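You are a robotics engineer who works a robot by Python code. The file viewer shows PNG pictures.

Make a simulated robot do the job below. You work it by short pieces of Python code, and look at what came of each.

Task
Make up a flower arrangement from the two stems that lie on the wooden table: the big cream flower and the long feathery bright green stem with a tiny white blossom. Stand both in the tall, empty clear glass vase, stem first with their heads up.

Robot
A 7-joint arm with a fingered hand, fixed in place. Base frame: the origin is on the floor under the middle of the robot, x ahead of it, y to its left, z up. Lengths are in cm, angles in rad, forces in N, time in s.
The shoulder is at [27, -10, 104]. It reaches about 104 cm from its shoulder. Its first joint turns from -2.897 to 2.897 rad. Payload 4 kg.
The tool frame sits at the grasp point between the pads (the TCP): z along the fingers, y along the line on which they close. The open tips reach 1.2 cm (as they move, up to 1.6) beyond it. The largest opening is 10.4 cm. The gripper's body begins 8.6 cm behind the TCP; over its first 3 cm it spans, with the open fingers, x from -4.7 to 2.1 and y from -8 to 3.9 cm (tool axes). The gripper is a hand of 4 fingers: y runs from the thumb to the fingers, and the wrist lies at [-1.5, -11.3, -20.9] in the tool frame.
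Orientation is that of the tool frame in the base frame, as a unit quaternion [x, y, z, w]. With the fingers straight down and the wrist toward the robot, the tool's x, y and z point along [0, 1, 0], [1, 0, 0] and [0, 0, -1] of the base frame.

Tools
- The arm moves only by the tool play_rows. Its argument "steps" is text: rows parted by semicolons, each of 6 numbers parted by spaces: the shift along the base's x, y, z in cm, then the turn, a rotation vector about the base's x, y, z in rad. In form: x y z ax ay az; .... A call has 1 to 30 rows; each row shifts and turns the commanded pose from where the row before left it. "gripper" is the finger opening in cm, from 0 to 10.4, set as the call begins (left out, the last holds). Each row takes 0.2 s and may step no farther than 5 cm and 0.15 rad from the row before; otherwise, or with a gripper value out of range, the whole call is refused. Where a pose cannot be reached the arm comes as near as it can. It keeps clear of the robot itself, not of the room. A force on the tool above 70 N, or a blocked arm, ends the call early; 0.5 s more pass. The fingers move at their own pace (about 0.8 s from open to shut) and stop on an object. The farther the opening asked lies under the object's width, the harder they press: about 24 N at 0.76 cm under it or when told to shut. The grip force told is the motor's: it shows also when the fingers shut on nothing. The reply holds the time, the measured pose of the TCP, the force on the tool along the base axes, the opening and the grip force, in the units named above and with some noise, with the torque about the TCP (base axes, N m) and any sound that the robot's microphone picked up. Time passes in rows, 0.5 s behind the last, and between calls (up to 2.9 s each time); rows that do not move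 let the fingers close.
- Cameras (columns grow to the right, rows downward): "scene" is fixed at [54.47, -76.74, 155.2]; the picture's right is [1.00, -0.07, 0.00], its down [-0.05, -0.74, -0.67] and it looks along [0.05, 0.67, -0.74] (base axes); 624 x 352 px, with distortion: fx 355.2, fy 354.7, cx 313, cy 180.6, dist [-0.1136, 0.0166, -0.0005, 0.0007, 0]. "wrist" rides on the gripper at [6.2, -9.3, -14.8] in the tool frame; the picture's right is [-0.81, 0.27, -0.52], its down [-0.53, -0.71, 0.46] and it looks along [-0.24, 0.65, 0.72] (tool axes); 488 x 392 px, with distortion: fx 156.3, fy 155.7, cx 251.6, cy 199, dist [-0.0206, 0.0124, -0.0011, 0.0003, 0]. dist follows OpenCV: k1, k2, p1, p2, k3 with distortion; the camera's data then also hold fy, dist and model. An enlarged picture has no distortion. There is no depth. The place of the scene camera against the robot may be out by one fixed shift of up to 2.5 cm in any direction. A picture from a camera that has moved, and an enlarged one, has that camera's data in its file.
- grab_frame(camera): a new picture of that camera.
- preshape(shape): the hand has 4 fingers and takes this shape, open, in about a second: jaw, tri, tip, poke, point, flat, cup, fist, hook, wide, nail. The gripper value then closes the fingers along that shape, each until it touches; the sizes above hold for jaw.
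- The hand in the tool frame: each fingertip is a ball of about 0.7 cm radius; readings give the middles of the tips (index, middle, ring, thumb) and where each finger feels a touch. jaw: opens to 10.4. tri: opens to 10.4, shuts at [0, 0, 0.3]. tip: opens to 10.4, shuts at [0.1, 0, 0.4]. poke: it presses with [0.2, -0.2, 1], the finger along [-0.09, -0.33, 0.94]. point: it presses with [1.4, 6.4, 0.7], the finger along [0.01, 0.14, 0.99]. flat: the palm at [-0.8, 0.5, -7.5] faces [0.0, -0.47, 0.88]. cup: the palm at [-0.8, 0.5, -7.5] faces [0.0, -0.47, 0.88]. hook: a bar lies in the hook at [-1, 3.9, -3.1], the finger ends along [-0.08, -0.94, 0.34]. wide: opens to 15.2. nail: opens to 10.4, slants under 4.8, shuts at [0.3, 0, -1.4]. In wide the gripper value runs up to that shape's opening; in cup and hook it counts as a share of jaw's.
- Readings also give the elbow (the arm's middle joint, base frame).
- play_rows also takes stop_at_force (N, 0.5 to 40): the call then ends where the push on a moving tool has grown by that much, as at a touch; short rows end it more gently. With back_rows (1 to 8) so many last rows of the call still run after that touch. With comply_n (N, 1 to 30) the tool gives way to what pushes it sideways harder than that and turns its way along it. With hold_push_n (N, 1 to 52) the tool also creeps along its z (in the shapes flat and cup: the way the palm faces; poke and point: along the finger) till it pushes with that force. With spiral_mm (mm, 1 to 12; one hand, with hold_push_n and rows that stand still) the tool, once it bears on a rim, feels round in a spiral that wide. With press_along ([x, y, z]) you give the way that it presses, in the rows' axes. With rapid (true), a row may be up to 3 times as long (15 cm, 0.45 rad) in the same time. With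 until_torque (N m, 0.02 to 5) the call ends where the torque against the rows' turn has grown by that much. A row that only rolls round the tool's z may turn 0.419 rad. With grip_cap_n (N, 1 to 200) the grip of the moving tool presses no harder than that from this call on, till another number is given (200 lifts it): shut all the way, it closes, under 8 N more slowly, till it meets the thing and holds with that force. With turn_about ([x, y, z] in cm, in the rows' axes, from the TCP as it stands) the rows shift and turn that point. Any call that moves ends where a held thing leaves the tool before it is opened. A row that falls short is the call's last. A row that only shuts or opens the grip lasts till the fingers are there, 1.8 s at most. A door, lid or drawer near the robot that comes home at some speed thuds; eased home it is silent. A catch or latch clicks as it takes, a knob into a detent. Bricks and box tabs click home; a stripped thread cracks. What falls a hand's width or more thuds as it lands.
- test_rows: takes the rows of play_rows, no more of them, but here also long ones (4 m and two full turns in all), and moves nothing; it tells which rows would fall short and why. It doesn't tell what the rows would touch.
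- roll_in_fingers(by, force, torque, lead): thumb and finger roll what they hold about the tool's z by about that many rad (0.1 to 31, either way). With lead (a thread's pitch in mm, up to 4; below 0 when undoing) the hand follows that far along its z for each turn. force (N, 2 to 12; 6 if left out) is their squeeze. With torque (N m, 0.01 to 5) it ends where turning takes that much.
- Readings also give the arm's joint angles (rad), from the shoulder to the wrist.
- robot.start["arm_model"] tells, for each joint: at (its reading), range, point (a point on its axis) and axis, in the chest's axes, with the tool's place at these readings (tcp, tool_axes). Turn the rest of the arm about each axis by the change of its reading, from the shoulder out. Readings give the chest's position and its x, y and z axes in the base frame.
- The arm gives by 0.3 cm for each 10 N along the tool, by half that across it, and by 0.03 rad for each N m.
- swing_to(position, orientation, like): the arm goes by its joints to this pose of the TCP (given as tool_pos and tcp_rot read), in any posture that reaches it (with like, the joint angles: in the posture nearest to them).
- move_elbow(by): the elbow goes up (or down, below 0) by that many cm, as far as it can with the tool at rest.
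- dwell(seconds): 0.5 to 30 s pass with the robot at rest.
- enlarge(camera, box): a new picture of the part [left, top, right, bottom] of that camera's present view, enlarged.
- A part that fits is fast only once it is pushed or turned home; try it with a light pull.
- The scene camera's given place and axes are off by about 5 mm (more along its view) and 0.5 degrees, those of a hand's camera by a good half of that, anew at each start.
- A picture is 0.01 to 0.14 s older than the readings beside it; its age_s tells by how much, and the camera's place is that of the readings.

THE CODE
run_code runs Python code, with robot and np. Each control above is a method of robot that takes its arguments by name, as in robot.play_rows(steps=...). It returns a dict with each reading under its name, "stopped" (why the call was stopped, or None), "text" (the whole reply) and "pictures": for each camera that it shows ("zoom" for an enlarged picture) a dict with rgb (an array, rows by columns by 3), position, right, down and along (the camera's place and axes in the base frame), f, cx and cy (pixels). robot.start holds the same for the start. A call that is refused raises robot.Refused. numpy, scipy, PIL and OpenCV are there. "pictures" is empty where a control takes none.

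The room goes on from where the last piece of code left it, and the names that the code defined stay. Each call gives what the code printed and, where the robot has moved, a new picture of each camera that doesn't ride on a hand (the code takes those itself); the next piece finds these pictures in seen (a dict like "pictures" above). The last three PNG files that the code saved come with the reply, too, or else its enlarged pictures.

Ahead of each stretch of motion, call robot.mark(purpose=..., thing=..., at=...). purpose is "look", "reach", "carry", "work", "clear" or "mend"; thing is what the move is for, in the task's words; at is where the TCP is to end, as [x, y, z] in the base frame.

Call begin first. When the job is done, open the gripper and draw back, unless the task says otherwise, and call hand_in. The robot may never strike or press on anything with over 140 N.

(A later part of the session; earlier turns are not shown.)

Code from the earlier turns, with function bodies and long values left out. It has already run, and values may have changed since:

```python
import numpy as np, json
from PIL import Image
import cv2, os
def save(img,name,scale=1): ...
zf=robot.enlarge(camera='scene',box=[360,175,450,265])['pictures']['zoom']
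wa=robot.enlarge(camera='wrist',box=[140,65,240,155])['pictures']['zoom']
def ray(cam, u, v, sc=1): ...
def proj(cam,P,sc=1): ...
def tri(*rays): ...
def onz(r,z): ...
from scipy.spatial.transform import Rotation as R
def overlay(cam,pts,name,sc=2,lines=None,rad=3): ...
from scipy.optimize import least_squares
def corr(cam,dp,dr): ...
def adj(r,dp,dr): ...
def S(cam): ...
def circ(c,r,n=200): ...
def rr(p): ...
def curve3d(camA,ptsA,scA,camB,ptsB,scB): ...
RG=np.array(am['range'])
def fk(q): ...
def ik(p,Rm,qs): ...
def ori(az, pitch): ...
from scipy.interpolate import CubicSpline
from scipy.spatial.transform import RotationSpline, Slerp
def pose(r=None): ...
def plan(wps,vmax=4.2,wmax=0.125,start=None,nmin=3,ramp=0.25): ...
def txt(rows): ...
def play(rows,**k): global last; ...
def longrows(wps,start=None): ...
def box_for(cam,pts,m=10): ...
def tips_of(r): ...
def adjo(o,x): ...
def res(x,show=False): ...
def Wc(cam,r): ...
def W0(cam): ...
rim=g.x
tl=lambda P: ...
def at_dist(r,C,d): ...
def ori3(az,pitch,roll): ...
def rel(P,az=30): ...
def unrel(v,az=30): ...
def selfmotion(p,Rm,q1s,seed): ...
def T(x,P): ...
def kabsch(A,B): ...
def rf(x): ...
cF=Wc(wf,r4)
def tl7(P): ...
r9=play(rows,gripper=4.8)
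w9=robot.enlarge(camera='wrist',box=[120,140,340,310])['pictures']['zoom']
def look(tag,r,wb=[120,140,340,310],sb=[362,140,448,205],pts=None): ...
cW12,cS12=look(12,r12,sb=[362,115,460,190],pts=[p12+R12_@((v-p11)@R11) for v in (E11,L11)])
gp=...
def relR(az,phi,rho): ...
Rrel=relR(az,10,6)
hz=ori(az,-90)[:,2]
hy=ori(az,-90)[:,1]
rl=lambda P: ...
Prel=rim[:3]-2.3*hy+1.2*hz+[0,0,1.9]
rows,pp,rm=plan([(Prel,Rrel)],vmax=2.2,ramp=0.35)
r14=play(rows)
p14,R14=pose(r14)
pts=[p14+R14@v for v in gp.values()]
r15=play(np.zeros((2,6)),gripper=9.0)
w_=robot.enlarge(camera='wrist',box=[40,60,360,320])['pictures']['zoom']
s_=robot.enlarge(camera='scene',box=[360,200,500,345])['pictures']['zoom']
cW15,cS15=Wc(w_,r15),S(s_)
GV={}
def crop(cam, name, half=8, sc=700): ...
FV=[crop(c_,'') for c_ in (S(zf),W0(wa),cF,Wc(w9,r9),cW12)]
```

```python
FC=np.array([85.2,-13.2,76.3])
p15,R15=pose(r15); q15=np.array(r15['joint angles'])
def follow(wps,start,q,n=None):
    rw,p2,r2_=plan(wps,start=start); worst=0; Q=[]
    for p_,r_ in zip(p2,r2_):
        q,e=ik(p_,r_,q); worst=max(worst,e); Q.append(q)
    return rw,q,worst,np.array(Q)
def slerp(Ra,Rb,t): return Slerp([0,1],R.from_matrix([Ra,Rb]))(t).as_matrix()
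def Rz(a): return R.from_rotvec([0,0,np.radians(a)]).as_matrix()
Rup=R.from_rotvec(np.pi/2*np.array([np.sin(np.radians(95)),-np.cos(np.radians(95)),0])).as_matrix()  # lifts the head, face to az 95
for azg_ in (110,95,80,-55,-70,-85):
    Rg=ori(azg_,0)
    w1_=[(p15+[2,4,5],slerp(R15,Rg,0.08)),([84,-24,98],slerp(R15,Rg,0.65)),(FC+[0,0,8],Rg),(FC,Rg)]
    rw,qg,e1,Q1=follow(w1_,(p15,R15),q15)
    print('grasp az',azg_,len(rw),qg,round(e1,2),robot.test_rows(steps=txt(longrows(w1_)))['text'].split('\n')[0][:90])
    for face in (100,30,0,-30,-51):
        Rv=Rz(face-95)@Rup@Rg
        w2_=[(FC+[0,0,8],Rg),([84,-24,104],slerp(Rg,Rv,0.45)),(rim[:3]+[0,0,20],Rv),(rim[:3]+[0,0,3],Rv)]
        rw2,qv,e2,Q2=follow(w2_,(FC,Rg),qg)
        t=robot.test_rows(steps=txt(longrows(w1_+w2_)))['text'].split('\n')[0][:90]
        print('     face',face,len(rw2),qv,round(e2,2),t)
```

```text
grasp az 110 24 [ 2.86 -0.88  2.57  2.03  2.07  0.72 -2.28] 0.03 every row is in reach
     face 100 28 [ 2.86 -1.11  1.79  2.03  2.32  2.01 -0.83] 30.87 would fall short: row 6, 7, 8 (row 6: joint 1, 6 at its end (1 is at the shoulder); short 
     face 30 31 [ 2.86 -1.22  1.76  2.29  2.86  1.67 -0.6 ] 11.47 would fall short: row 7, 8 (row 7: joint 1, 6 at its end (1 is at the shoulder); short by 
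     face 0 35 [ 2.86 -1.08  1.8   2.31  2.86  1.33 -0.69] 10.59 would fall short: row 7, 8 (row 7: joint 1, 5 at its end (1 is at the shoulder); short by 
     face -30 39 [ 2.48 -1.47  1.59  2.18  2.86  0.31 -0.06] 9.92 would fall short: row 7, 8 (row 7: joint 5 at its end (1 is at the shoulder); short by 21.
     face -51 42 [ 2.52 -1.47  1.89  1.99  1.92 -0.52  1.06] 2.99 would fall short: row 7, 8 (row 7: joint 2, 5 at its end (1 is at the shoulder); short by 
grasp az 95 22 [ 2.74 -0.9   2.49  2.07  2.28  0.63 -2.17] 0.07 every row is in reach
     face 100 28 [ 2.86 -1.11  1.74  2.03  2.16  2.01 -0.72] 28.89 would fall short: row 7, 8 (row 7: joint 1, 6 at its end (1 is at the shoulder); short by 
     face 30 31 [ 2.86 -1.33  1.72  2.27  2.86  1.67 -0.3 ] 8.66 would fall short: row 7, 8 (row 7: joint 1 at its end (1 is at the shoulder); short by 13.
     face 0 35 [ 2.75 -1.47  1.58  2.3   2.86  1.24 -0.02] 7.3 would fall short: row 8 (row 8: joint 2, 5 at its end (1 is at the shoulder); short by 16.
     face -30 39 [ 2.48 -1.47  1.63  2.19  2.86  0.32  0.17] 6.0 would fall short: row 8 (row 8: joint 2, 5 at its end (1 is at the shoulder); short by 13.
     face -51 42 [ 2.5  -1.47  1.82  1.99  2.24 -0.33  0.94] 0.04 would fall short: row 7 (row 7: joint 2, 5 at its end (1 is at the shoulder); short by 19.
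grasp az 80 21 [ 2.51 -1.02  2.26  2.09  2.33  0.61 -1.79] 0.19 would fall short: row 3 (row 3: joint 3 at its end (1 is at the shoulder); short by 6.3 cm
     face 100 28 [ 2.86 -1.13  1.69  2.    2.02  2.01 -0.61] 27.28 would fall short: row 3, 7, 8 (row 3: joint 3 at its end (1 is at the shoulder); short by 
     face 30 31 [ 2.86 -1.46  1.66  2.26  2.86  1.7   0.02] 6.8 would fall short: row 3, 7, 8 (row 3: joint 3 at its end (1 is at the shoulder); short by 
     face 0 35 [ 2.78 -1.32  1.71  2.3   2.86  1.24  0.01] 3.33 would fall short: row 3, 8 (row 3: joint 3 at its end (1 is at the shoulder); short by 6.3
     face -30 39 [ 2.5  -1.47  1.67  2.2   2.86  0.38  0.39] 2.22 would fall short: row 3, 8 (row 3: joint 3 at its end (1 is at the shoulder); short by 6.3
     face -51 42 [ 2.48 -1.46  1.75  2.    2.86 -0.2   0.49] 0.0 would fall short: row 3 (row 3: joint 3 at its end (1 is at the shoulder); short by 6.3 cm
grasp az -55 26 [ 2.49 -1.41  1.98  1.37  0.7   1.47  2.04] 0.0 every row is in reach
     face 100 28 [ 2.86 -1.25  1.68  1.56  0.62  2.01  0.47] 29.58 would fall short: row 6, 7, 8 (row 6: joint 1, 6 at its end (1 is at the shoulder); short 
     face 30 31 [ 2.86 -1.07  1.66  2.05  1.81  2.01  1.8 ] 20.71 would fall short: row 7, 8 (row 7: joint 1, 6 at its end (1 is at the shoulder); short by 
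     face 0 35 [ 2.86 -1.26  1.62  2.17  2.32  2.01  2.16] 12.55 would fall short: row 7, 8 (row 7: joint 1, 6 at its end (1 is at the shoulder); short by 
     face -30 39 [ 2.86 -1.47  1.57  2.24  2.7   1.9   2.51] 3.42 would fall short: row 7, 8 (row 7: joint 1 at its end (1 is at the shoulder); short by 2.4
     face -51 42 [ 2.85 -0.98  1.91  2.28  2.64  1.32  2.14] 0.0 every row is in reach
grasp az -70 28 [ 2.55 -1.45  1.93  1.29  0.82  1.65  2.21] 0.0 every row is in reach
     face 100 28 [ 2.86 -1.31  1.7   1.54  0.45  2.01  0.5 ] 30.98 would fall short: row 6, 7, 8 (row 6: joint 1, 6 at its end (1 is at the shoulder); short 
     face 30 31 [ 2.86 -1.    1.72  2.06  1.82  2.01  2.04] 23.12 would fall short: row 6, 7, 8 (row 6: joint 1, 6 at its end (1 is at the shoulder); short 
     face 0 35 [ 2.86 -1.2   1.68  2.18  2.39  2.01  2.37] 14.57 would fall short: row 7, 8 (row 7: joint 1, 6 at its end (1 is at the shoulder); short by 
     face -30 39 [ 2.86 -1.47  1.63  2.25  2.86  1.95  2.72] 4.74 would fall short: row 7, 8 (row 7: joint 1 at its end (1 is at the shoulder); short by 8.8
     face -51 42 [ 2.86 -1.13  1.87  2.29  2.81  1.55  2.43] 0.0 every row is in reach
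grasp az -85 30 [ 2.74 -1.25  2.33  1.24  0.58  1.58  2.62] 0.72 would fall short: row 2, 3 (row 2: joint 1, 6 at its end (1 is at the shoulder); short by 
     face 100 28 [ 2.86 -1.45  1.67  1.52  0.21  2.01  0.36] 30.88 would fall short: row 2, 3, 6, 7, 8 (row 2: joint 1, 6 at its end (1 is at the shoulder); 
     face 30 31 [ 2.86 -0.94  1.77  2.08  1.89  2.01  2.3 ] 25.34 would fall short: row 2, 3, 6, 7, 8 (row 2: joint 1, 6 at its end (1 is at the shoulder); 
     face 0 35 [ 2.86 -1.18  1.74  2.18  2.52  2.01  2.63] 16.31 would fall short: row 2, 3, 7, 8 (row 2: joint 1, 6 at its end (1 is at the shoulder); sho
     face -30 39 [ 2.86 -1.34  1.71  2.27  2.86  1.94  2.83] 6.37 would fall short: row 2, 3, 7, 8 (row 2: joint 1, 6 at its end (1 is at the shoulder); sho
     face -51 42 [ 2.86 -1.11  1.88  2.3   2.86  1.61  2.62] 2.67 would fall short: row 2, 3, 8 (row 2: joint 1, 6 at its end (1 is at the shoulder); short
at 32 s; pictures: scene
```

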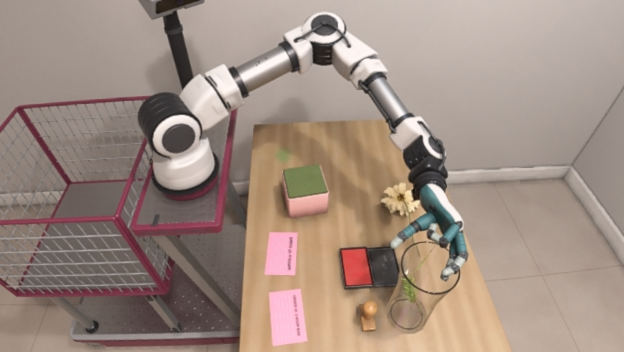

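```python
def margin(q): return np.minimum(q-RG[:,0],RG[:,1]-q)
for azg_ in (110,95,80,65):
    Rg=ori(azg_,0)
    qg,e=ik(FC,Rg,np.array([2.5,-1.0,2.2,2.07,-0.86,-0.63,0.97]))
    print('grasp az',azg_,qg,round(e,2),margin(qg).min().round(2))
    for face in (0,-15,-30,-45):
        Rv=Rz(face-95)@Rup@Rg
        w2_=[(FC+[0,0,8],Rg),([84,-24,104],slerp(Rg,Rv,0.5)),(rim[:3]+[0,0,20],Rv),(rim[:3]+[0,0,3],Rv)]
        rw2,qv,e2,Q2=follow(w2_,(FC,Rg),qg)
        print('     face',face,len(rw2),qv,round(e2,2),np.array([margin(q_) for q_ in Q2]).min(0))
# joint-linear path from here
qpre,_=ik(FC+[0,0,8],ori(95,0),np.array([2.4,-1.0,2.1,2.07,-0.86,-0.63,0.97]))
qup,_=ik(p15+[1.5,3,5],R15,q15); print(qup,qpre)
for t_ in np.linspace(0,1,9):
    a,b,c=fk(qup+(qpre-qup)*t_); print(a,b[:,0],b[:,2],c[3])
```

```text
grasp az 110 [ 2.67 -1.01  2.31  2.03 -1.06 -0.91  1.  ] 0.0 0.19
     face 0 35 [ 2.86 -1.37  1.98  2.26  0.34 -1.43  2.45] 0.0 [0.   0.1  0.26 0.22 1.55 0.58 0.55]
     face -15 37 [ 2.86 -1.12  2.2   2.26  0.57 -1.25  2.02] 0.0 [0.   0.35 0.26 0.17 1.55 0.76 0.98]
     face -30 39 [ 2.85 -1.02  2.34  2.19  0.94 -1.13  1.66] 0.0 [0.01 0.45 0.23 0.14 1.55 0.86 1.34]
     face -45 41 [ 2.71 -1.13  2.22  2.06  1.42 -0.91  1.35] 0.0 [0.16 0.34 0.26 0.13 1.44 0.92 1.65]
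grasp az 95 [ 2.62 -0.98  2.33  2.07 -0.91 -0.74  1.12] 0.0 0.24
     face 0 35 [ 2.86 -1.23  1.99  2.29  0.15 -1.34  2.59] 0.0 [0.   0.23 0.24 0.22 1.64 0.67 0.41]
     face -15 37 [ 2.86 -1.    2.22  2.28  0.46 -1.11  2.18] 0.0 [0.   0.47 0.24 0.17 1.64 0.9  0.83]
     face -30 39 [ 2.75 -1.02  2.22  2.2   0.9  -0.87  1.9 ] 0.0 [0.11 0.45 0.24 0.15 1.65 1.09 1.1 ]
     face -45 41 [ 2.54 -1.32  1.94  2.06  1.59 -0.44  1.5 ] 0.0 [0.24 0.15 0.24 0.16 1.22 1.15 1.51]
grasp az 80 [ 2.57 -0.96  2.35  2.09 -0.76 -0.55  1.24] 0.0 0.21
     face 0 35 [ 2.86 -1.12  1.97  2.3  -0.07 -1.24  2.79] 0.0 [0.   0.34 0.16 0.24 1.76 0.77 0.21]
     face -15 37 [ 2.86 -0.9   2.21  2.29  0.31 -0.96  2.37] 0.0 [0.   0.5  0.17 0.2  1.78 1.05 0.63]
     face -30 39 [ 2.71 -0.97  2.15  2.21  0.77 -0.68  2.17] 0.0 [0.15 0.49 0.17 0.19 1.79 1.32 0.83]
     face -45 41 [ 2.47 -1.47  1.72  2.08  0.33  0.01  3.  ] 0.79 [0.26 0.   0.17 0.2  1.77 1.4  0.  ]
grasp az 65 [ 2.54 -0.95  2.39  2.07 -0.61 -0.33  1.34] 0.0 0.18
     face 0 35 [ 2.86 -1.02  1.96  2.3  -0.29 -1.14  3.  ] 0.49 [0.   0.45 0.05 0.26 2.08 0.87 0.  ]
     face -15 37 [ 2.86 -0.83  2.18  2.29  0.1  -0.83  2.65] 0.0 [0.   0.52 0.07 0.25 2.09 1.18 0.35]
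     face -30 39 [ 2.74 -0.86  2.17  2.22  0.6  -0.58  2.4 ] 0.0 [0.12 0.52 0.09 0.24 2.09 1.43 0.6 ]
     face -45 41 [ 2.5  -1.27  1.81  2.09  0.91 -0.04  2.5 ] 0.0 [0.26 0.19 0.09 0.25 1.95 1.65 0.5 ]
[ 2.55 -1.2   1.89  1.71 -0.61  0.74  0.61] [ 2.53 -0.85  2.19  2.08 -1.14 -0.72  1.32]
[ 78.63 -41.66 102.77] [ 0.2   0.05 -0.98] [-0.69 -0.7  -0.18] [ 62.3    9.08 118.08]
[ 81.03 -41.86 100.14] [ 0.23  0.18 -0.96] [-0.57 -0.77 -0.28] [ 61.72   8.87 119.7 ]
[ 83.32 -40.9   97.17] [ 0.25  0.33 -0.91] [-0.44 -0.8  -0.41] [ 61.1    8.62 121.29]
[ 85.32 -38.75  94.04] [ 0.24  0.49 -0.84] [-0.31 -0.78 -0.54] [ 60.41   8.34 122.85]
[ 86.84 -35.4   90.98] [ 0.21  0.64 -0.74] [-0.19 -0.71 -0.68] [ 59.67   8.03 124.39]
[ 87.7  -30.96  88.24] [ 0.15  0.79 -0.6 ] [-0.09 -0.59 -0.8 ] [ 58.88   7.68 125.89]
[ 87.78 -25.61  86.08] [ 0.08  0.9  -0.42] [-0.02 -0.42 -0.91] [ 58.04   7.3  127.37]
[ 86.96 -19.59  84.7 ] [-0.    0.98 -0.22] [ 0.01 -0.22 -0.98] [ 57.15   6.88 128.8 ]
[ 85.2 -13.2  84.3] [-0.09  1.   -0.  ] [ 0. -0. -1.] [ 56.2    6.42 130.2 ]
at 32 s; pictures: none, as the robot has not moved
```

```python
t0=[(308,146),(345,138),(470,172),(497,232),(525,267),(575,268),(590,310),(574,352),(588,387),(555,440),(520,458),(495,522),(425,538),(370,488),(285,546),(300,500),(250,515),(185,480),(140,450),(123,430),(145,375),(128,315),(158,248),(255,188)]
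t1=[(175,220),(158,240),(300,187),(330,185),(405,230),(467,195),(510,235),(543,243),(572,300),(577,335),(570,405),(542,448),(490,415),(480,495),(420,500),(355,502),(315,492),(275,513),(250,475),(205,485),(135,450),(120,380),(130,300),(175,415)]
t2=[(275,548),(340,535),(395,556),(470,538),(525,520),(528,462),(568,415),(597,328),(568,298),(550,240),(505,240),(228,172),(175,202),(120,300),(158,355),(155,385),(157,420),(170,497),(215,507),(335,553)]
out=[]
for a in t0:
    best=[]
    for b in t1:
        P,e=tri(ray(FV[0],*a),ray(FV[1],*b)); m=2*np.linalg.norm(e[0])
        if 74<P[2]<79.2 and m<0.3:
            uv=proj(FV[2],P)[0]; dd=np.min(np.linalg.norm(np.array(t2)-uv,axis=1))/44
            best.append((m+0.5*min(dd,1),P))
    for b in t2:
        P,e=tri(ray(FV[0],*a),ray(FV[2],*b)); m=2*np.linalg.norm(e[0])
        if 74<P[2]<79.2 and m<0.3:
            uv=proj(FV[1],P)[0]; dd=np.min(np.linalg.norm(np.array(t1)-uv,axis=1))/44
            best.append((m+0.5*min(dd,1),P))
    best.sort(key=lambda x:x[0])
    for sc_,P in best[:2]:
        v=P-FC; print(a,round(sc_,2),P,'az',round(np.degrees(np.arctan2(v[1],v[0]))),'r',round(np.hypot(v[0],v[1]),1))
    if best: out.append(best[0][1])
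petals=np.array(out)
```

```text
(308, 146) 0.34 [86.59 -7.92 77.37] az 75 r 5.5
(308, 146) 0.35 [86.31 -8.53 78.16] az 77 r 4.8
(345, 138) 0.1 [87.44 -8.1  77.51] az 66 r 5.6
(345, 138) 0.14 [87.51 -8.01 77.37] az 66 r 5.7
(470, 172) 0.48 [ 89.61 -10.39  77.53] az 33 r 5.2
(470, 172) 0.5 [ 89.46 -10.96  78.22] az 28 r 4.8
(497, 232) 0.5 [ 89.67 -11.72  76.79] az 18 r 4.7
(497, 232) 0.69 [ 89.52 -12.24  77.39] az 13 r 4.4
(525, 267) 0.21 [ 89.58 -13.21  77.07] az 0 r 4.4
(525, 267) 0.22 [ 89.76 -12.99  76.76] az 3 r 4.6
(575, 268) 0.17 [ 90.28 -14.31  77.79] az -12 r 5.2
(575, 268) 0.18 [ 90.35 -14.31  77.7 ] az -12 r 5.3
(590, 310) 0.46 [ 90.38 -14.87  76.87] az -18 r 5.4
(574, 352) 0.41 [ 88.94 -16.68  77.94] az -43 r 5.1
(574, 352) 0.44 [ 89.22 -16.51  77.55] az -39 r 5.2
(555, 440) 0.63 [ 88.15 -17.7   76.66] az -57 r 5.4
(520, 458) 0.28 [ 87.14 -18.    76.58] az -68 r 5.2
(495, 522) 0.62 [ 86.48 -18.14  74.99] az -75 r 5.1
(425, 538) 0.52 [ 84.85 -17.92  74.91] az -94 r 4.7
(370, 488) 0.59 [ 83.92 -16.97  76.19] az -109 r 4.0
(285, 546) 0.51 [ 80.94 -18.99  77.88] az -126 r 7.2
(285, 546) 0.52 [ 81.62 -17.44  75.77] az -130 r 5.5
(300, 500) 0.75 [ 81.91 -17.61  77.63] az -127 r 5.5
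(250, 515) 0.2 [ 81.36 -16.14  75.53] az -143 r 4.8
(250, 515) 0.31 [ 81.21 -16.13  75.63] az -144 r 5.0
(185, 480) 0.32 [ 80.17 -15.37  76.57] az -157 r 5.5
(185, 480) 0.45 [ 80.29 -14.98  75.98] az -160 r 5.2
(140, 450) 0.33 [ 79.9  -13.3   75.49] az -179 r 5.3
(140, 450) 0.55 [ 79.51 -14.33  76.68] az -169 r 5.8
(123, 430) 0.36 [ 79.52 -13.13  76.23] az 179 r 5.7
(123, 430) 0.61 [ 80.15 -11.78  74.5 ] az 164 r 5.2
(145, 375) 0.46 [ 81.27 -10.61  74.67] az 147 r 4.7
(145, 375) 0.62 [ 80.25 -13.11  77.74] az 179 r 4.9
(128, 315) 0.17 [ 80.75 -10.64  77.01] az 150 r 5.1
(128, 315) 0.17 [ 80.82 -10.62  76.9 ] az 150 r 5.1
(158, 248) 0.47 [82.43 -8.59 76.34] az 121 r 5.4
(158, 248) 0.66 [81.96 -9.43 77.52] az 131 r 5.0
(255, 188) 0.28 [85.29 -7.74 76.42] az 89 r 5.5
(255, 188) 0.36 [85.03 -7.96 76.74] az 92 r 5.2
at 32 s; pictures: none, as the robot has not moved
```

```python
FC=np.array([85.05,-13.0,76.3]); azF=100; RF=ori(azF,0)
qpre,_=ik(FC+[0,0,8],RF,np.array([2.45,-0.9,2.15,2.08,-1.0,-0.75,1.2]))
qa,_=ik(p15+[1.0,2.5,3.5],R15,q15)
def handpts(p,Rm,w=9):
    L=[[0.9,w/2+0.8,0.4],[-0.9,w/2+0.8,0.4],[0,-w/2-0.8,0.3],[1.2,6.5,-3],[0,-4.5,-3],[1,2.6,-8],[-3,3.5,-3.3],[6.2,-9.3,-14.8]]
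    return np.array(L)@Rm.T+p
def vaseclear(P):
    r_=np.linalg.norm(P[:,:2]-rim[:2],axis=1)-rim[3]; z_=P[:,2]-rim[2]
    return np.min(np.hypot(np.maximum(r_,0),np.maximum(z_,0)))
best=None
for via in ([84,-30,99],[85,-28,97]):
    # via pose with a straight wrist
    def fv(x):
        qq=np.r_[x[:5],0,x[5]]; return np.r_[fk(qq)[0]-via,2*(qq-(qa+qpre)/2)]
    x=least_squares(fv,np.delete((qa+qpre)/2,5)).x; qv=np.r_[x[:5],0,x[5]]
    QQ=np.array([q15,qa,qv,qpre]); tt=np.array([0,0.14,0.55,1]); cs=CubicSpline(tt,QQ,bc_type='natural')
    off0=p15-fk(q15)[0]; dR=R15@fk(q15)[1].T
    wps=[]
    for t_ in np.linspace(0,1,11)[1:]:
        a,b,_=fk(cs(t_)); wps.append((a+off0*(1-t_),R.from_rotvec(R.from_matrix(dR).as_rotvec()*(1-t_)).as_matrix()@b))
    rows,pp,rm=plan(wps,vmax=4.0,wmax=0.12)
    print(via,qv,len(rows),[round(vaseclear(handpts(p_,r_)),1) for p_,r_ in zip(pp,rm)]); print(pp[::2])
    Rv=Rz(-32-95)@Rup@RF
    ex=longrows([(FC,RF),(FC+[0,0,8],RF),([84,-24,104],slerp(RF,Rv,0.5)),(rim[:3]+[0,0,20],Rv),(rim[:3]+[0,0,2],Rv),(rim[:3]+[-8,6,8],Rv)],start=(pp[-1],rm[-1]))
    print(robot.test_rows(steps=txt(np.r_[rows,ex]))['text'].split('\n')[0])
    if best is None: best=rows
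```

```text
[84, -30, 99] [ 2.32 -0.87  1.88  2.04 -0.9   0.    0.94] 17 [np.float64(1.4), np.float64(2.3), np.float64(4.1), np.float64(6.2), np.float64(6.9), np.float64(7.1), np.float64(7.7), np.float64(8.7), np.float64(9.9), np.float64(11.5), np.float64(13.6), np.float64(16.0), np.float64(18.5), np.float64(20.8), np.float64(23.0), np.float64(24.5), np.float64(25.5), np.float64(26.0)]
[[ 77.13 -44.66  97.77]
 [ 78.06 -42.61 100.51]
 [ 80.35 -39.25 103.28]
 [ 82.21 -36.08 102.52]
 [ 83.66 -31.95 100.06]
 [ 84.73 -26.87  96.6 ]
 [ 85.47 -21.4   92.37]
 [ 85.61 -16.37  87.67]
 [ 85.18 -13.58  84.88]]
every row is in reach
[85, -28, 97] [ 2.32 -0.88  1.93  2.03 -0.9   0.    0.95] 17 [np.float64(1.4), np.float64(2.4), np.float64(4.1), np.float64(5.8), np.float64(6.0), np.float64(6.2), np.float64(7.3), np.float64(9.0), np.float64(10.6), np.float64(12.7), np.float64(15.1), np.float64(17.4), np.float64(19.8), np.float64(21.9), np.float64(23.7), np.float64(24.9), np.float64(25.6), np.float64(26.0)]
[[ 77.13 -44.66  97.77]
 [ 78.04 -42.65 100.51]
 [ 80.7  -38.89 102.43]
 [ 82.91 -35.25 101.06]
 [ 84.54 -30.67  98.42]
 [ 85.52 -25.36  95.11]
 [ 85.95 -20.03  91.34]
 [ 85.77 -15.62  87.23]
 [ 85.2  -13.44  84.8 ]]
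every row is in reach
at 32 s; pictures: scene
```

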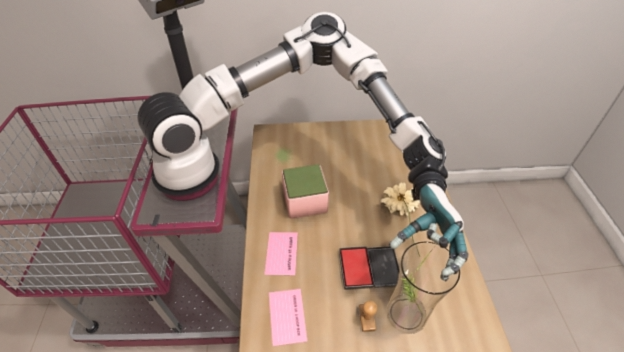

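```python
robot.mark(purpose='reach',thing='the big cream flower',at=list(FC))
r16=play(best,gripper=10.4)
if r16['stopped'] is None:
    last=robot.preshape(shape='wide'); print(last['text']); r16=last
p16,R16=pose(r16)
w_=robot.enlarge(camera='wrist',box=[150,150,340,330])['pictures']['zoom']; s_=robot.enlarge(camera='scene',box=[345,135,465,250])['pictures']['zoom']
cW16,cS16=Wc(w_,r16),S(s_)
overlay(cW16,list(petals),'w16.png',sc=3); overlay(cS16,list(tips_of(r16)),'s16.png',sc=3)
```

```text
time: 35.8
tool_pos: [84.99, -13.02, 84.46]
tcp_rot: [0.642, 0.767, -0.002, -0.001]
contact_force: [-0.3, 0.9, -0.4]
torque: [0.0, 0.02, 0.0]
gripper_width: 9.75
grasp_force: 0.0
shape: tri
fingertips: [[0.79, 5.45, 0.44], [-0.92, 5.86, 0.42], [-2.56, -0.74, -5.59], [0.05, -5.95, 0.23]]
joint angles: [2.665, -0.744, 2.363, 2.082, -1.19, -0.632, 1.178]
elbow: [55.55, 1.37, 133.3]
joints allow a turn about the tool's z of: [3.84, -5.585]
chest position: [27.21, -0.02, 103.81]
chest axes: [[1.0, -0.0001, -0.0019], [0.0001, 1.0, 0.0006], [0.0019, -0.0006, 1.0]]
time: 37.0
tool_pos: [84.99, -13.05, 84.5]
tcp_rot: [0.642, 0.767, -0.002, -0.001]
contact_force: [0.7, 0.6, -0.2]
torque: [-0.02, -0.02, -0.02]
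gripper_width: 15.16
grasp_force: 0.1
shape: wide
fingertips: [[0.59, 8.17, -1.32], [-1.08, 8.22, -1.3], [-2.83, 7.63, -1.19], [-0.07, -8.29, -1.38]]
joint angles: [2.665, -0.742, 2.365, 2.082, -1.19, -0.632, 1.178]
elbow: [55.55, 1.37, 133.3]
chest position: [27.21, -0.01, 103.81]
chest axes: [[1.0, 0.0, -0.0019], [0.0, 1.0, 0.0006], [0.0019, -0.0006, 1.0]]
at 37 s; pictures: scene, w16.png, s16.png
```

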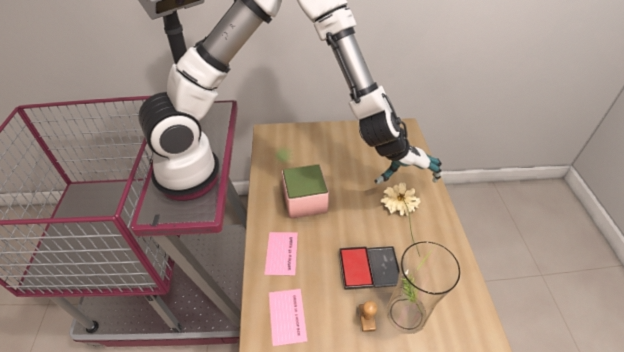

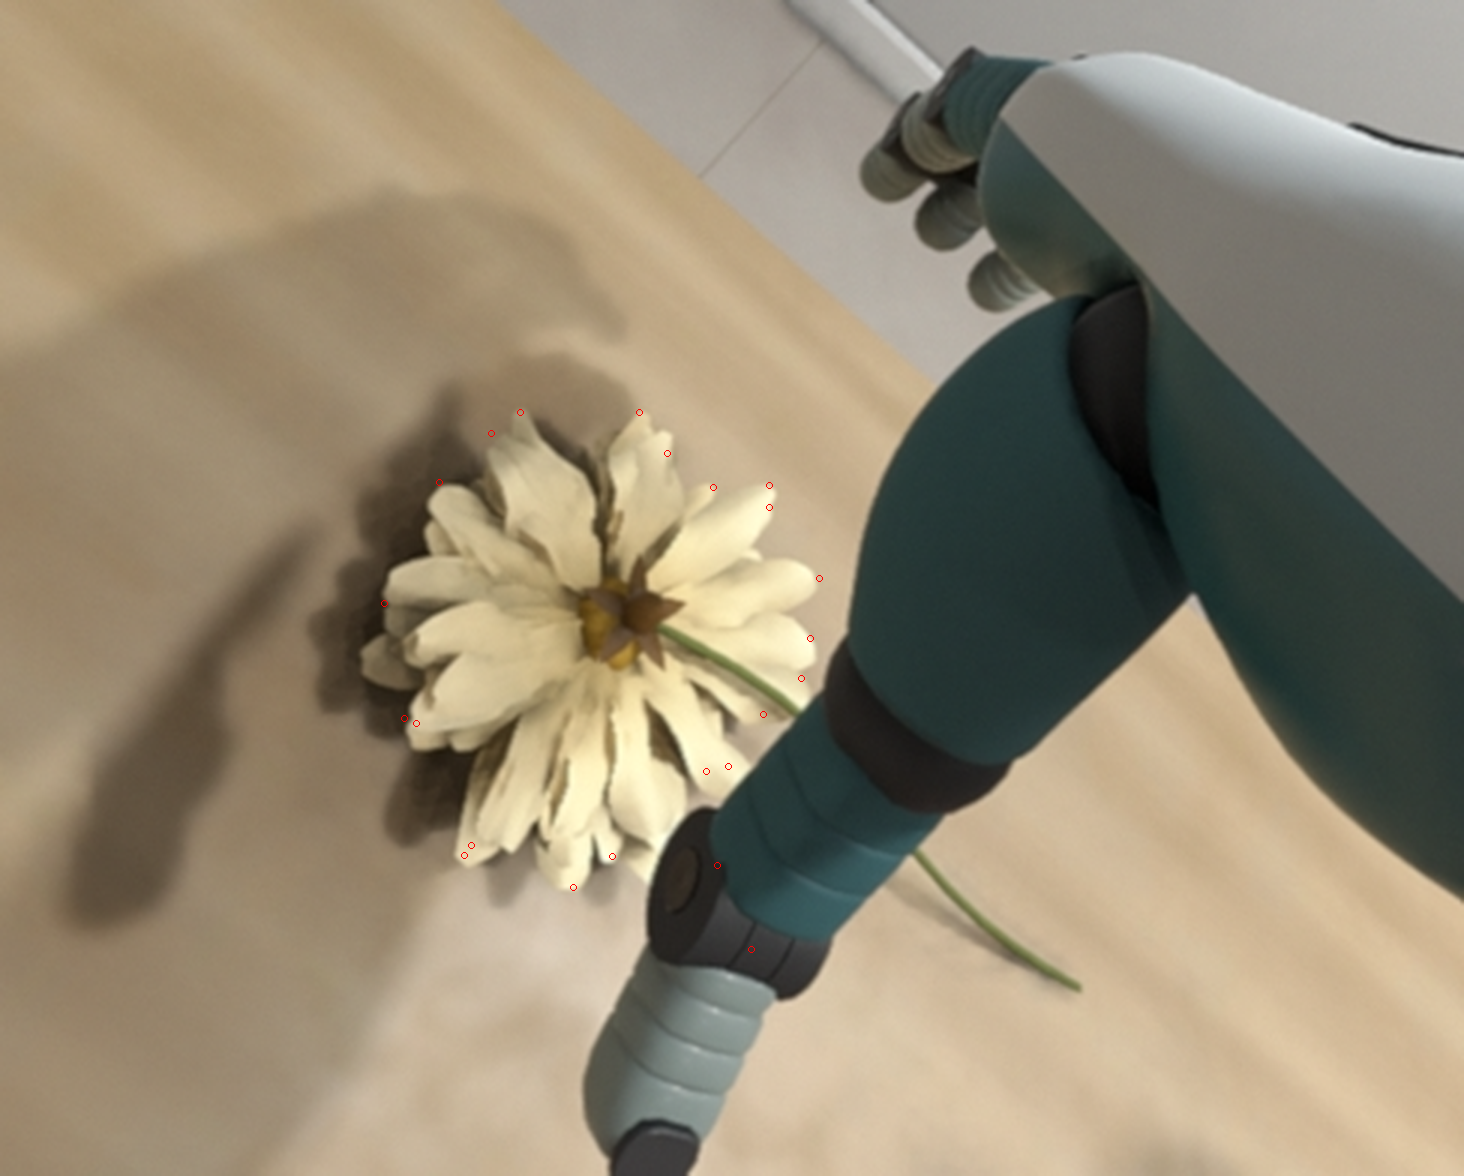

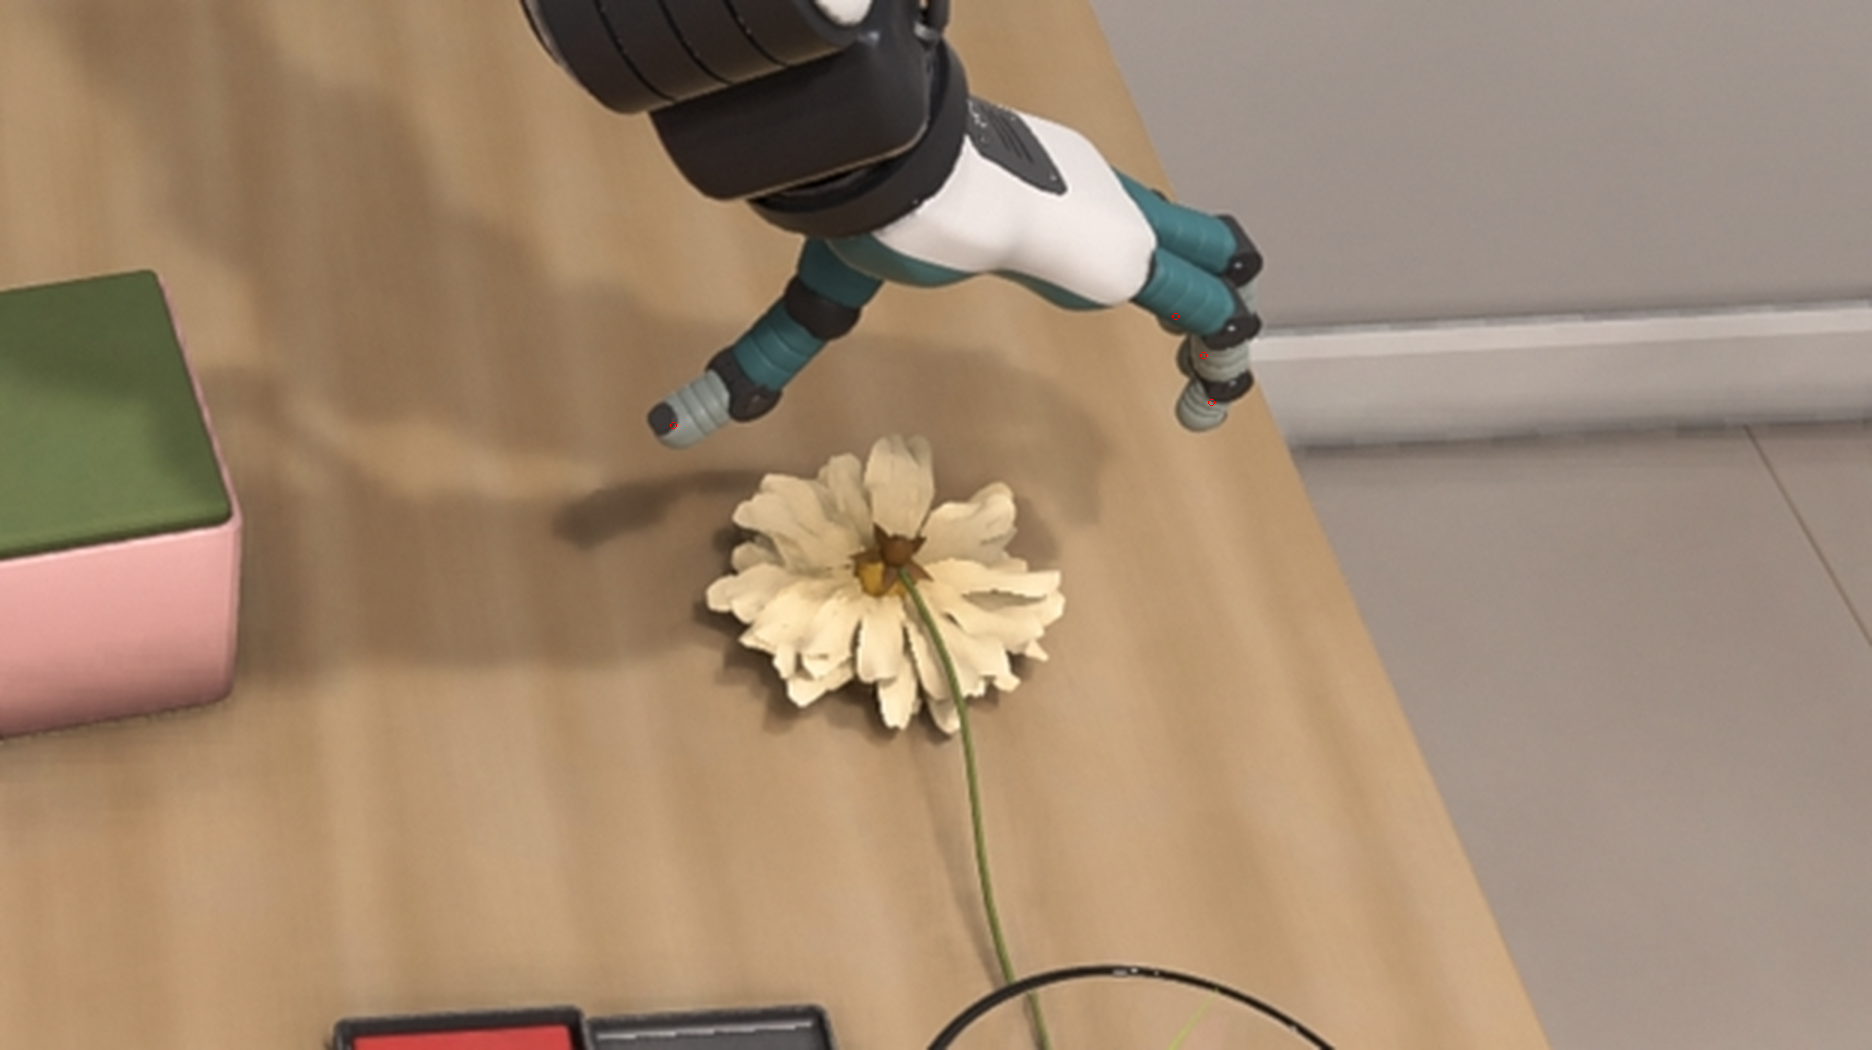

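```python
def onplane(r,p,Rm,x):
    o,d_=r; o=(o-p)@Rm; d_=d_@Rm; return o+d_*(x-o[0])/d_[0]
for nm,uv,x in [('thumb MCP',(812,185),0),('thumb IP',(715,241),-0.85),('thumb tip',(662,305),0),('mid DIP',(1090,467),-1.7),('mid PIP',(1151,381),-1.8),('mid tip',(1020,507),-0.9)]:
    print('9cm',nm,onplane(ray(cS15,*uv,3),p15,R15,x))
for nm,uv,x in [('thumb MCP',(823,305),0),('thumb IP',(757,402),-0.85),('thumb tip',(680,422),0)]:
    print('15cm',nm,onplane(ray(cS16,*uv,3),p16,R16,x))
for nm,uv,x in [('thumb IP',(680,880),0.85),('thumb tip',(660,1095),0)]:
    print('15cm w',nm,onplane(ray(cW16,*uv,3),p16,R16,x))
for a,b in [((708,598),(466,862)),((1060,573),(770,487)),((742,640),(574,886)),((1003,484),(645,415)),((735,517),(410,655)),((800,705),(668,890))]:
    P,e=tri(ray(cS16,*a,3),ray(cW16,*b,3)); print(a,P,round(2*np.linalg.norm(e[0]),2))
print('end',tri(ray(S(zf),735,630,2),ray(cW16,1080,988,3),ray(cW12,886,50,3)))
```

```text
9cm thumb MCP [ 0.   -3.87 -5.71]
9cm thumb IP [-0.85 -4.84 -2.26]
9cm thumb tip [ 0.   -5.19 -0.16]
9cm mid DIP [-1.7   6.24 -1.62]
9cm mid PIP [-1.8   6.35 -4.5 ]
9cm mid tip [-0.9   5.3  -0.06]
15cm thumb MCP [ 0.   -4.31 -5.36]
15cm thumb IP [-0.85 -6.21 -2.66]
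15cm thumb tip [ 0.   -8.06 -1.38]
15cm w thumb IP [ 0.85 -6.32 -2.18]
15cm w thumb tip [ 0.   -8.3  -1.56]
(708, 598) [ 79.51 -13.26  76.1 ] 0.08
(1060, 573) [ 90.26 -14.34  77.81] 0.03
(742, 640) [ 80.17 -15.36  76.56] 0.05
(1003, 484) [ 89.47 -10.52  77.79] 0.01
(735, 517) [81.58 -9.72 75.96] 0.83
(800, 705) [ 81.51 -17.54  75.92] 0.21
end (array([ 86.49, -30.87,  74.21]), [array([-0.18,  0.05, -0.04]), array([ 0.08, -0.04,  0.07]), array([ 0.1 , -0.01, -0.03])])
at 37 s; pictures: none, as the robot has not moved
```

```python
RF=ori3(100,0,-6); print(RF[:,1])
GF=np.array([84.8,-13.05,76.2])
assert RF[2,1]>0
rows,pp,rm=plan([(GF,RF)],vmax=1.9,nmin=6)
robot.mark(purpose='reach',thing='the big cream flower',at=list(GF))
r17=play(rows,gripper=12.6)
print(tips_of(r17))
cW17,cS17=look(17,r17,wb=[150,140,360,330],sb=[355,160,450,260],pts=list(petals))
```

```text
[0.98 0.17 0.1 ]
time: 38.7
tool_pos: [84.87, -12.89, 76.21]
tcp_rot: [0.641, 0.765, 0.04, 0.034]
contact_force: [-0.6, -0.5, 0.6]
torque: [0.0, 0.0, -0.01]
gripper_width: 12.75
grasp_force: 0.0
shape: wide
fingertips: [[0.53, 7.02, -0.44], [-1.01, 7.0, -0.38], [-2.71, 6.97, -0.62], [0.11, -7.07, -0.53]]
joint angles: [2.51, -1.141, 2.147, 2.131, -0.777, -1.044, 1.086]
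elbow: [61.02, 10.6, 119.66]
joints allow a turn about the tool's z of: [4.014, -5.236]
chest position: [27.22, 0.01, 103.81]
chest axes: [[1.0, 0.0, -0.0019], [0.0, 1.0, 0.0004], [0.0019, -0.0004, 1.0]]
[[ 91.61 -11.15  77.38]
 [ 91.86 -12.67  77.32]
 [ 92.1  -14.36  77.56]
 [ 77.87 -14.02  76.  ]]
at 39 s; pictures: scene, w17.png, s17.png
```

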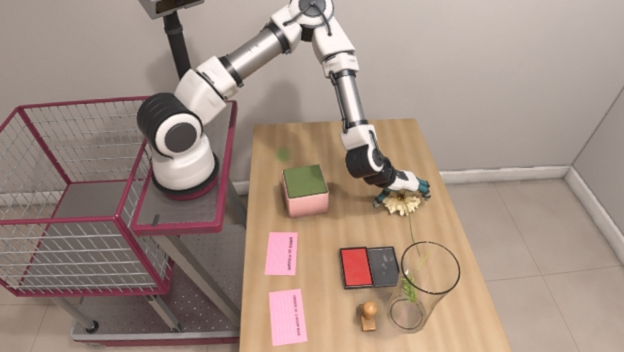

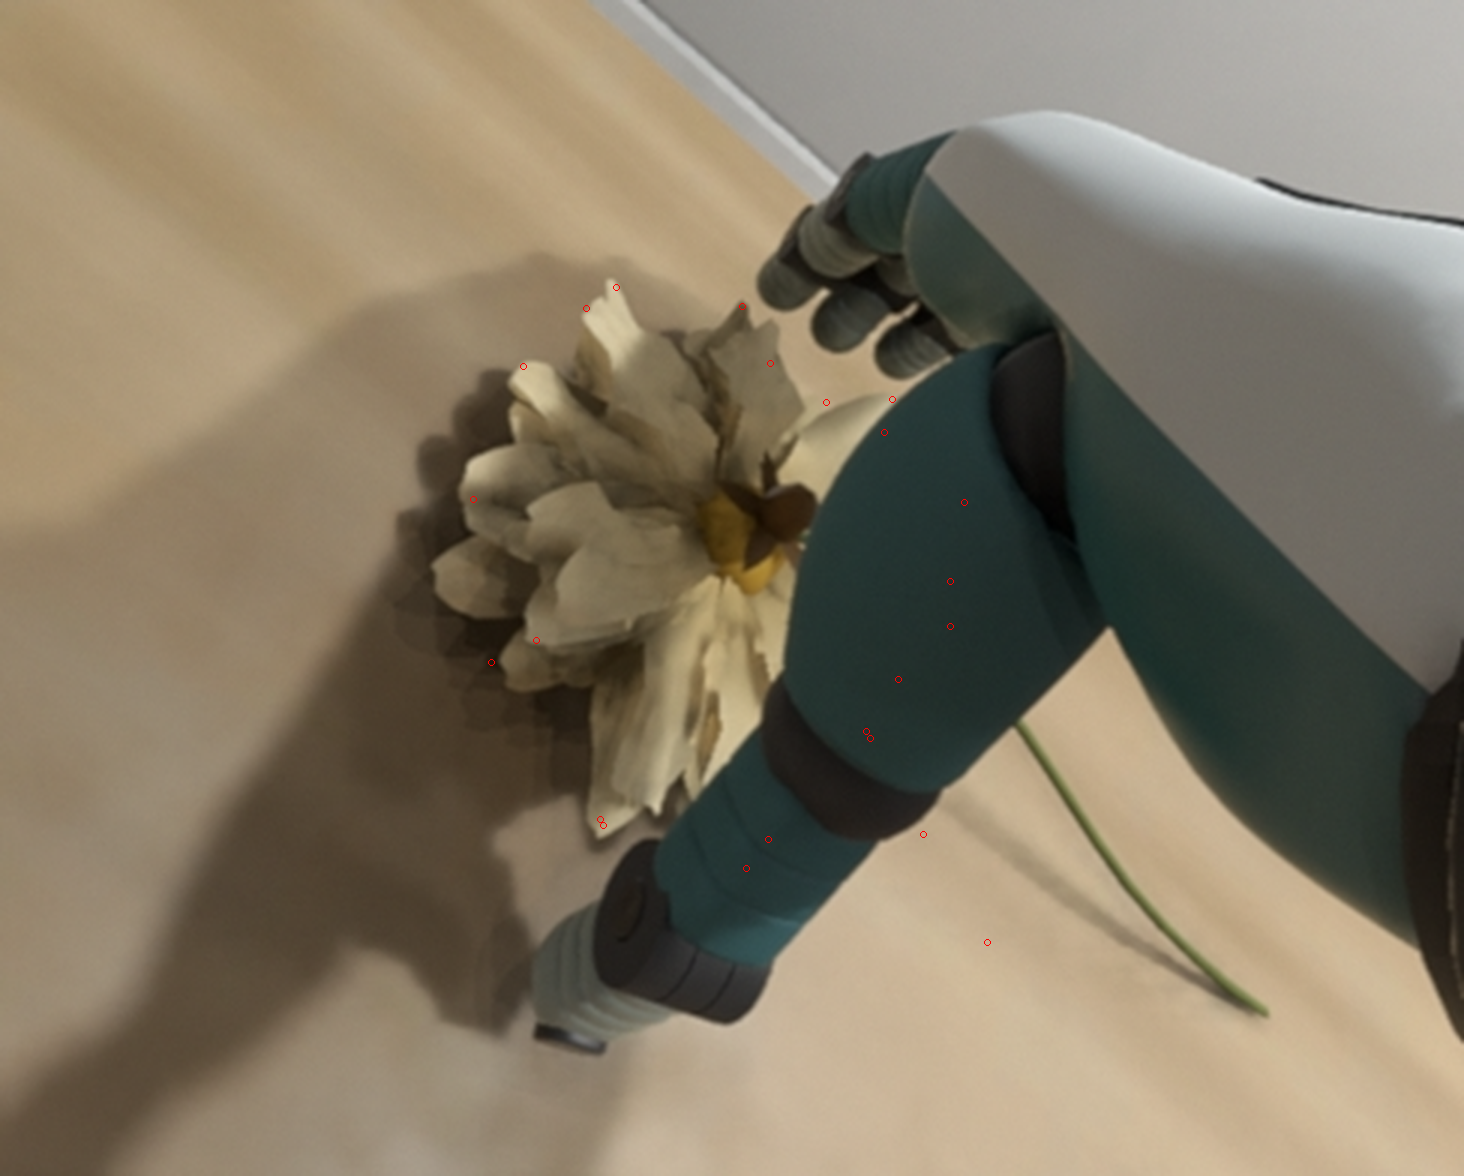

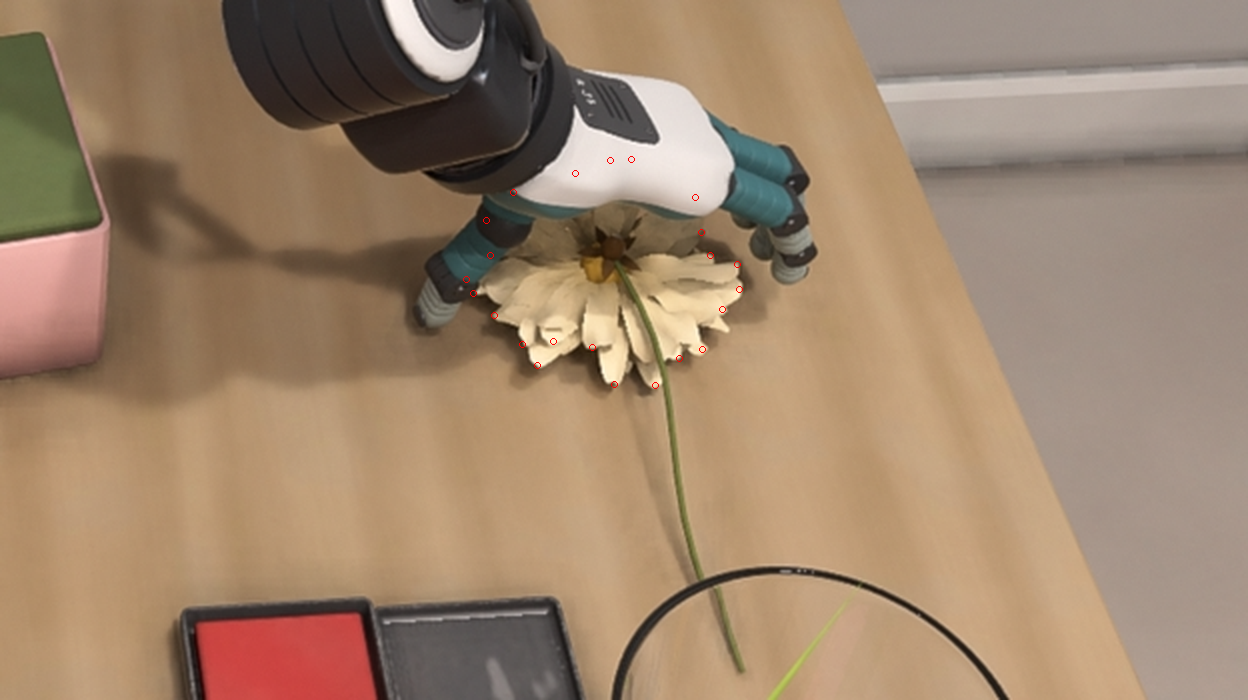

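```python
r18=play(np.zeros((5,6)),gripper=0,grip_cap_n=3)
cW18,cS18=look(18,r18,wb=[150,140,360,330],sb=[355,160,450,260],pts=list(petals))
```

```text
time: 40.9
tool_pos: [84.87, -12.87, 76.25]
tcp_rot: [0.641, 0.766, 0.039, 0.034]
contact_force: [0.2, 0.0, 1.6]
mean force: [-0.23, -0.13, 0.47]
torque: [-0.04, 0.04, 0.01]
gripper_width: 9.56
grasp_force: 3.2
shape: wide
fingertips: [[0.64, 5.8, 0.27], [-1.02, 5.37, 0.41], [-2.58, 5.22, -0.03], [0.05, -5.94, 0.09]]
touch: [[0.71, 4.96, -0.91], [-1.1, 4.77, 0.38], [-2.76, 4.73, -0.04], [0.17, -5.4, -0.27]]
joint angles: [2.51, -1.14, 2.147, 2.131, -0.78, -1.04, 1.087]
elbow: [60.62, 10.57, 119.56]
joints allow a turn about the tool's z of: [4.014, -5.236]
chest position: [27.21, 0.01, 103.81]
chest axes: [[1.0, 0.0, -0.0018], [0.0, 1.0, 0.0004], [0.0018, -0.0004, 1.0]]
at 41 s; pictures: scene, w18.png, s18.png
```

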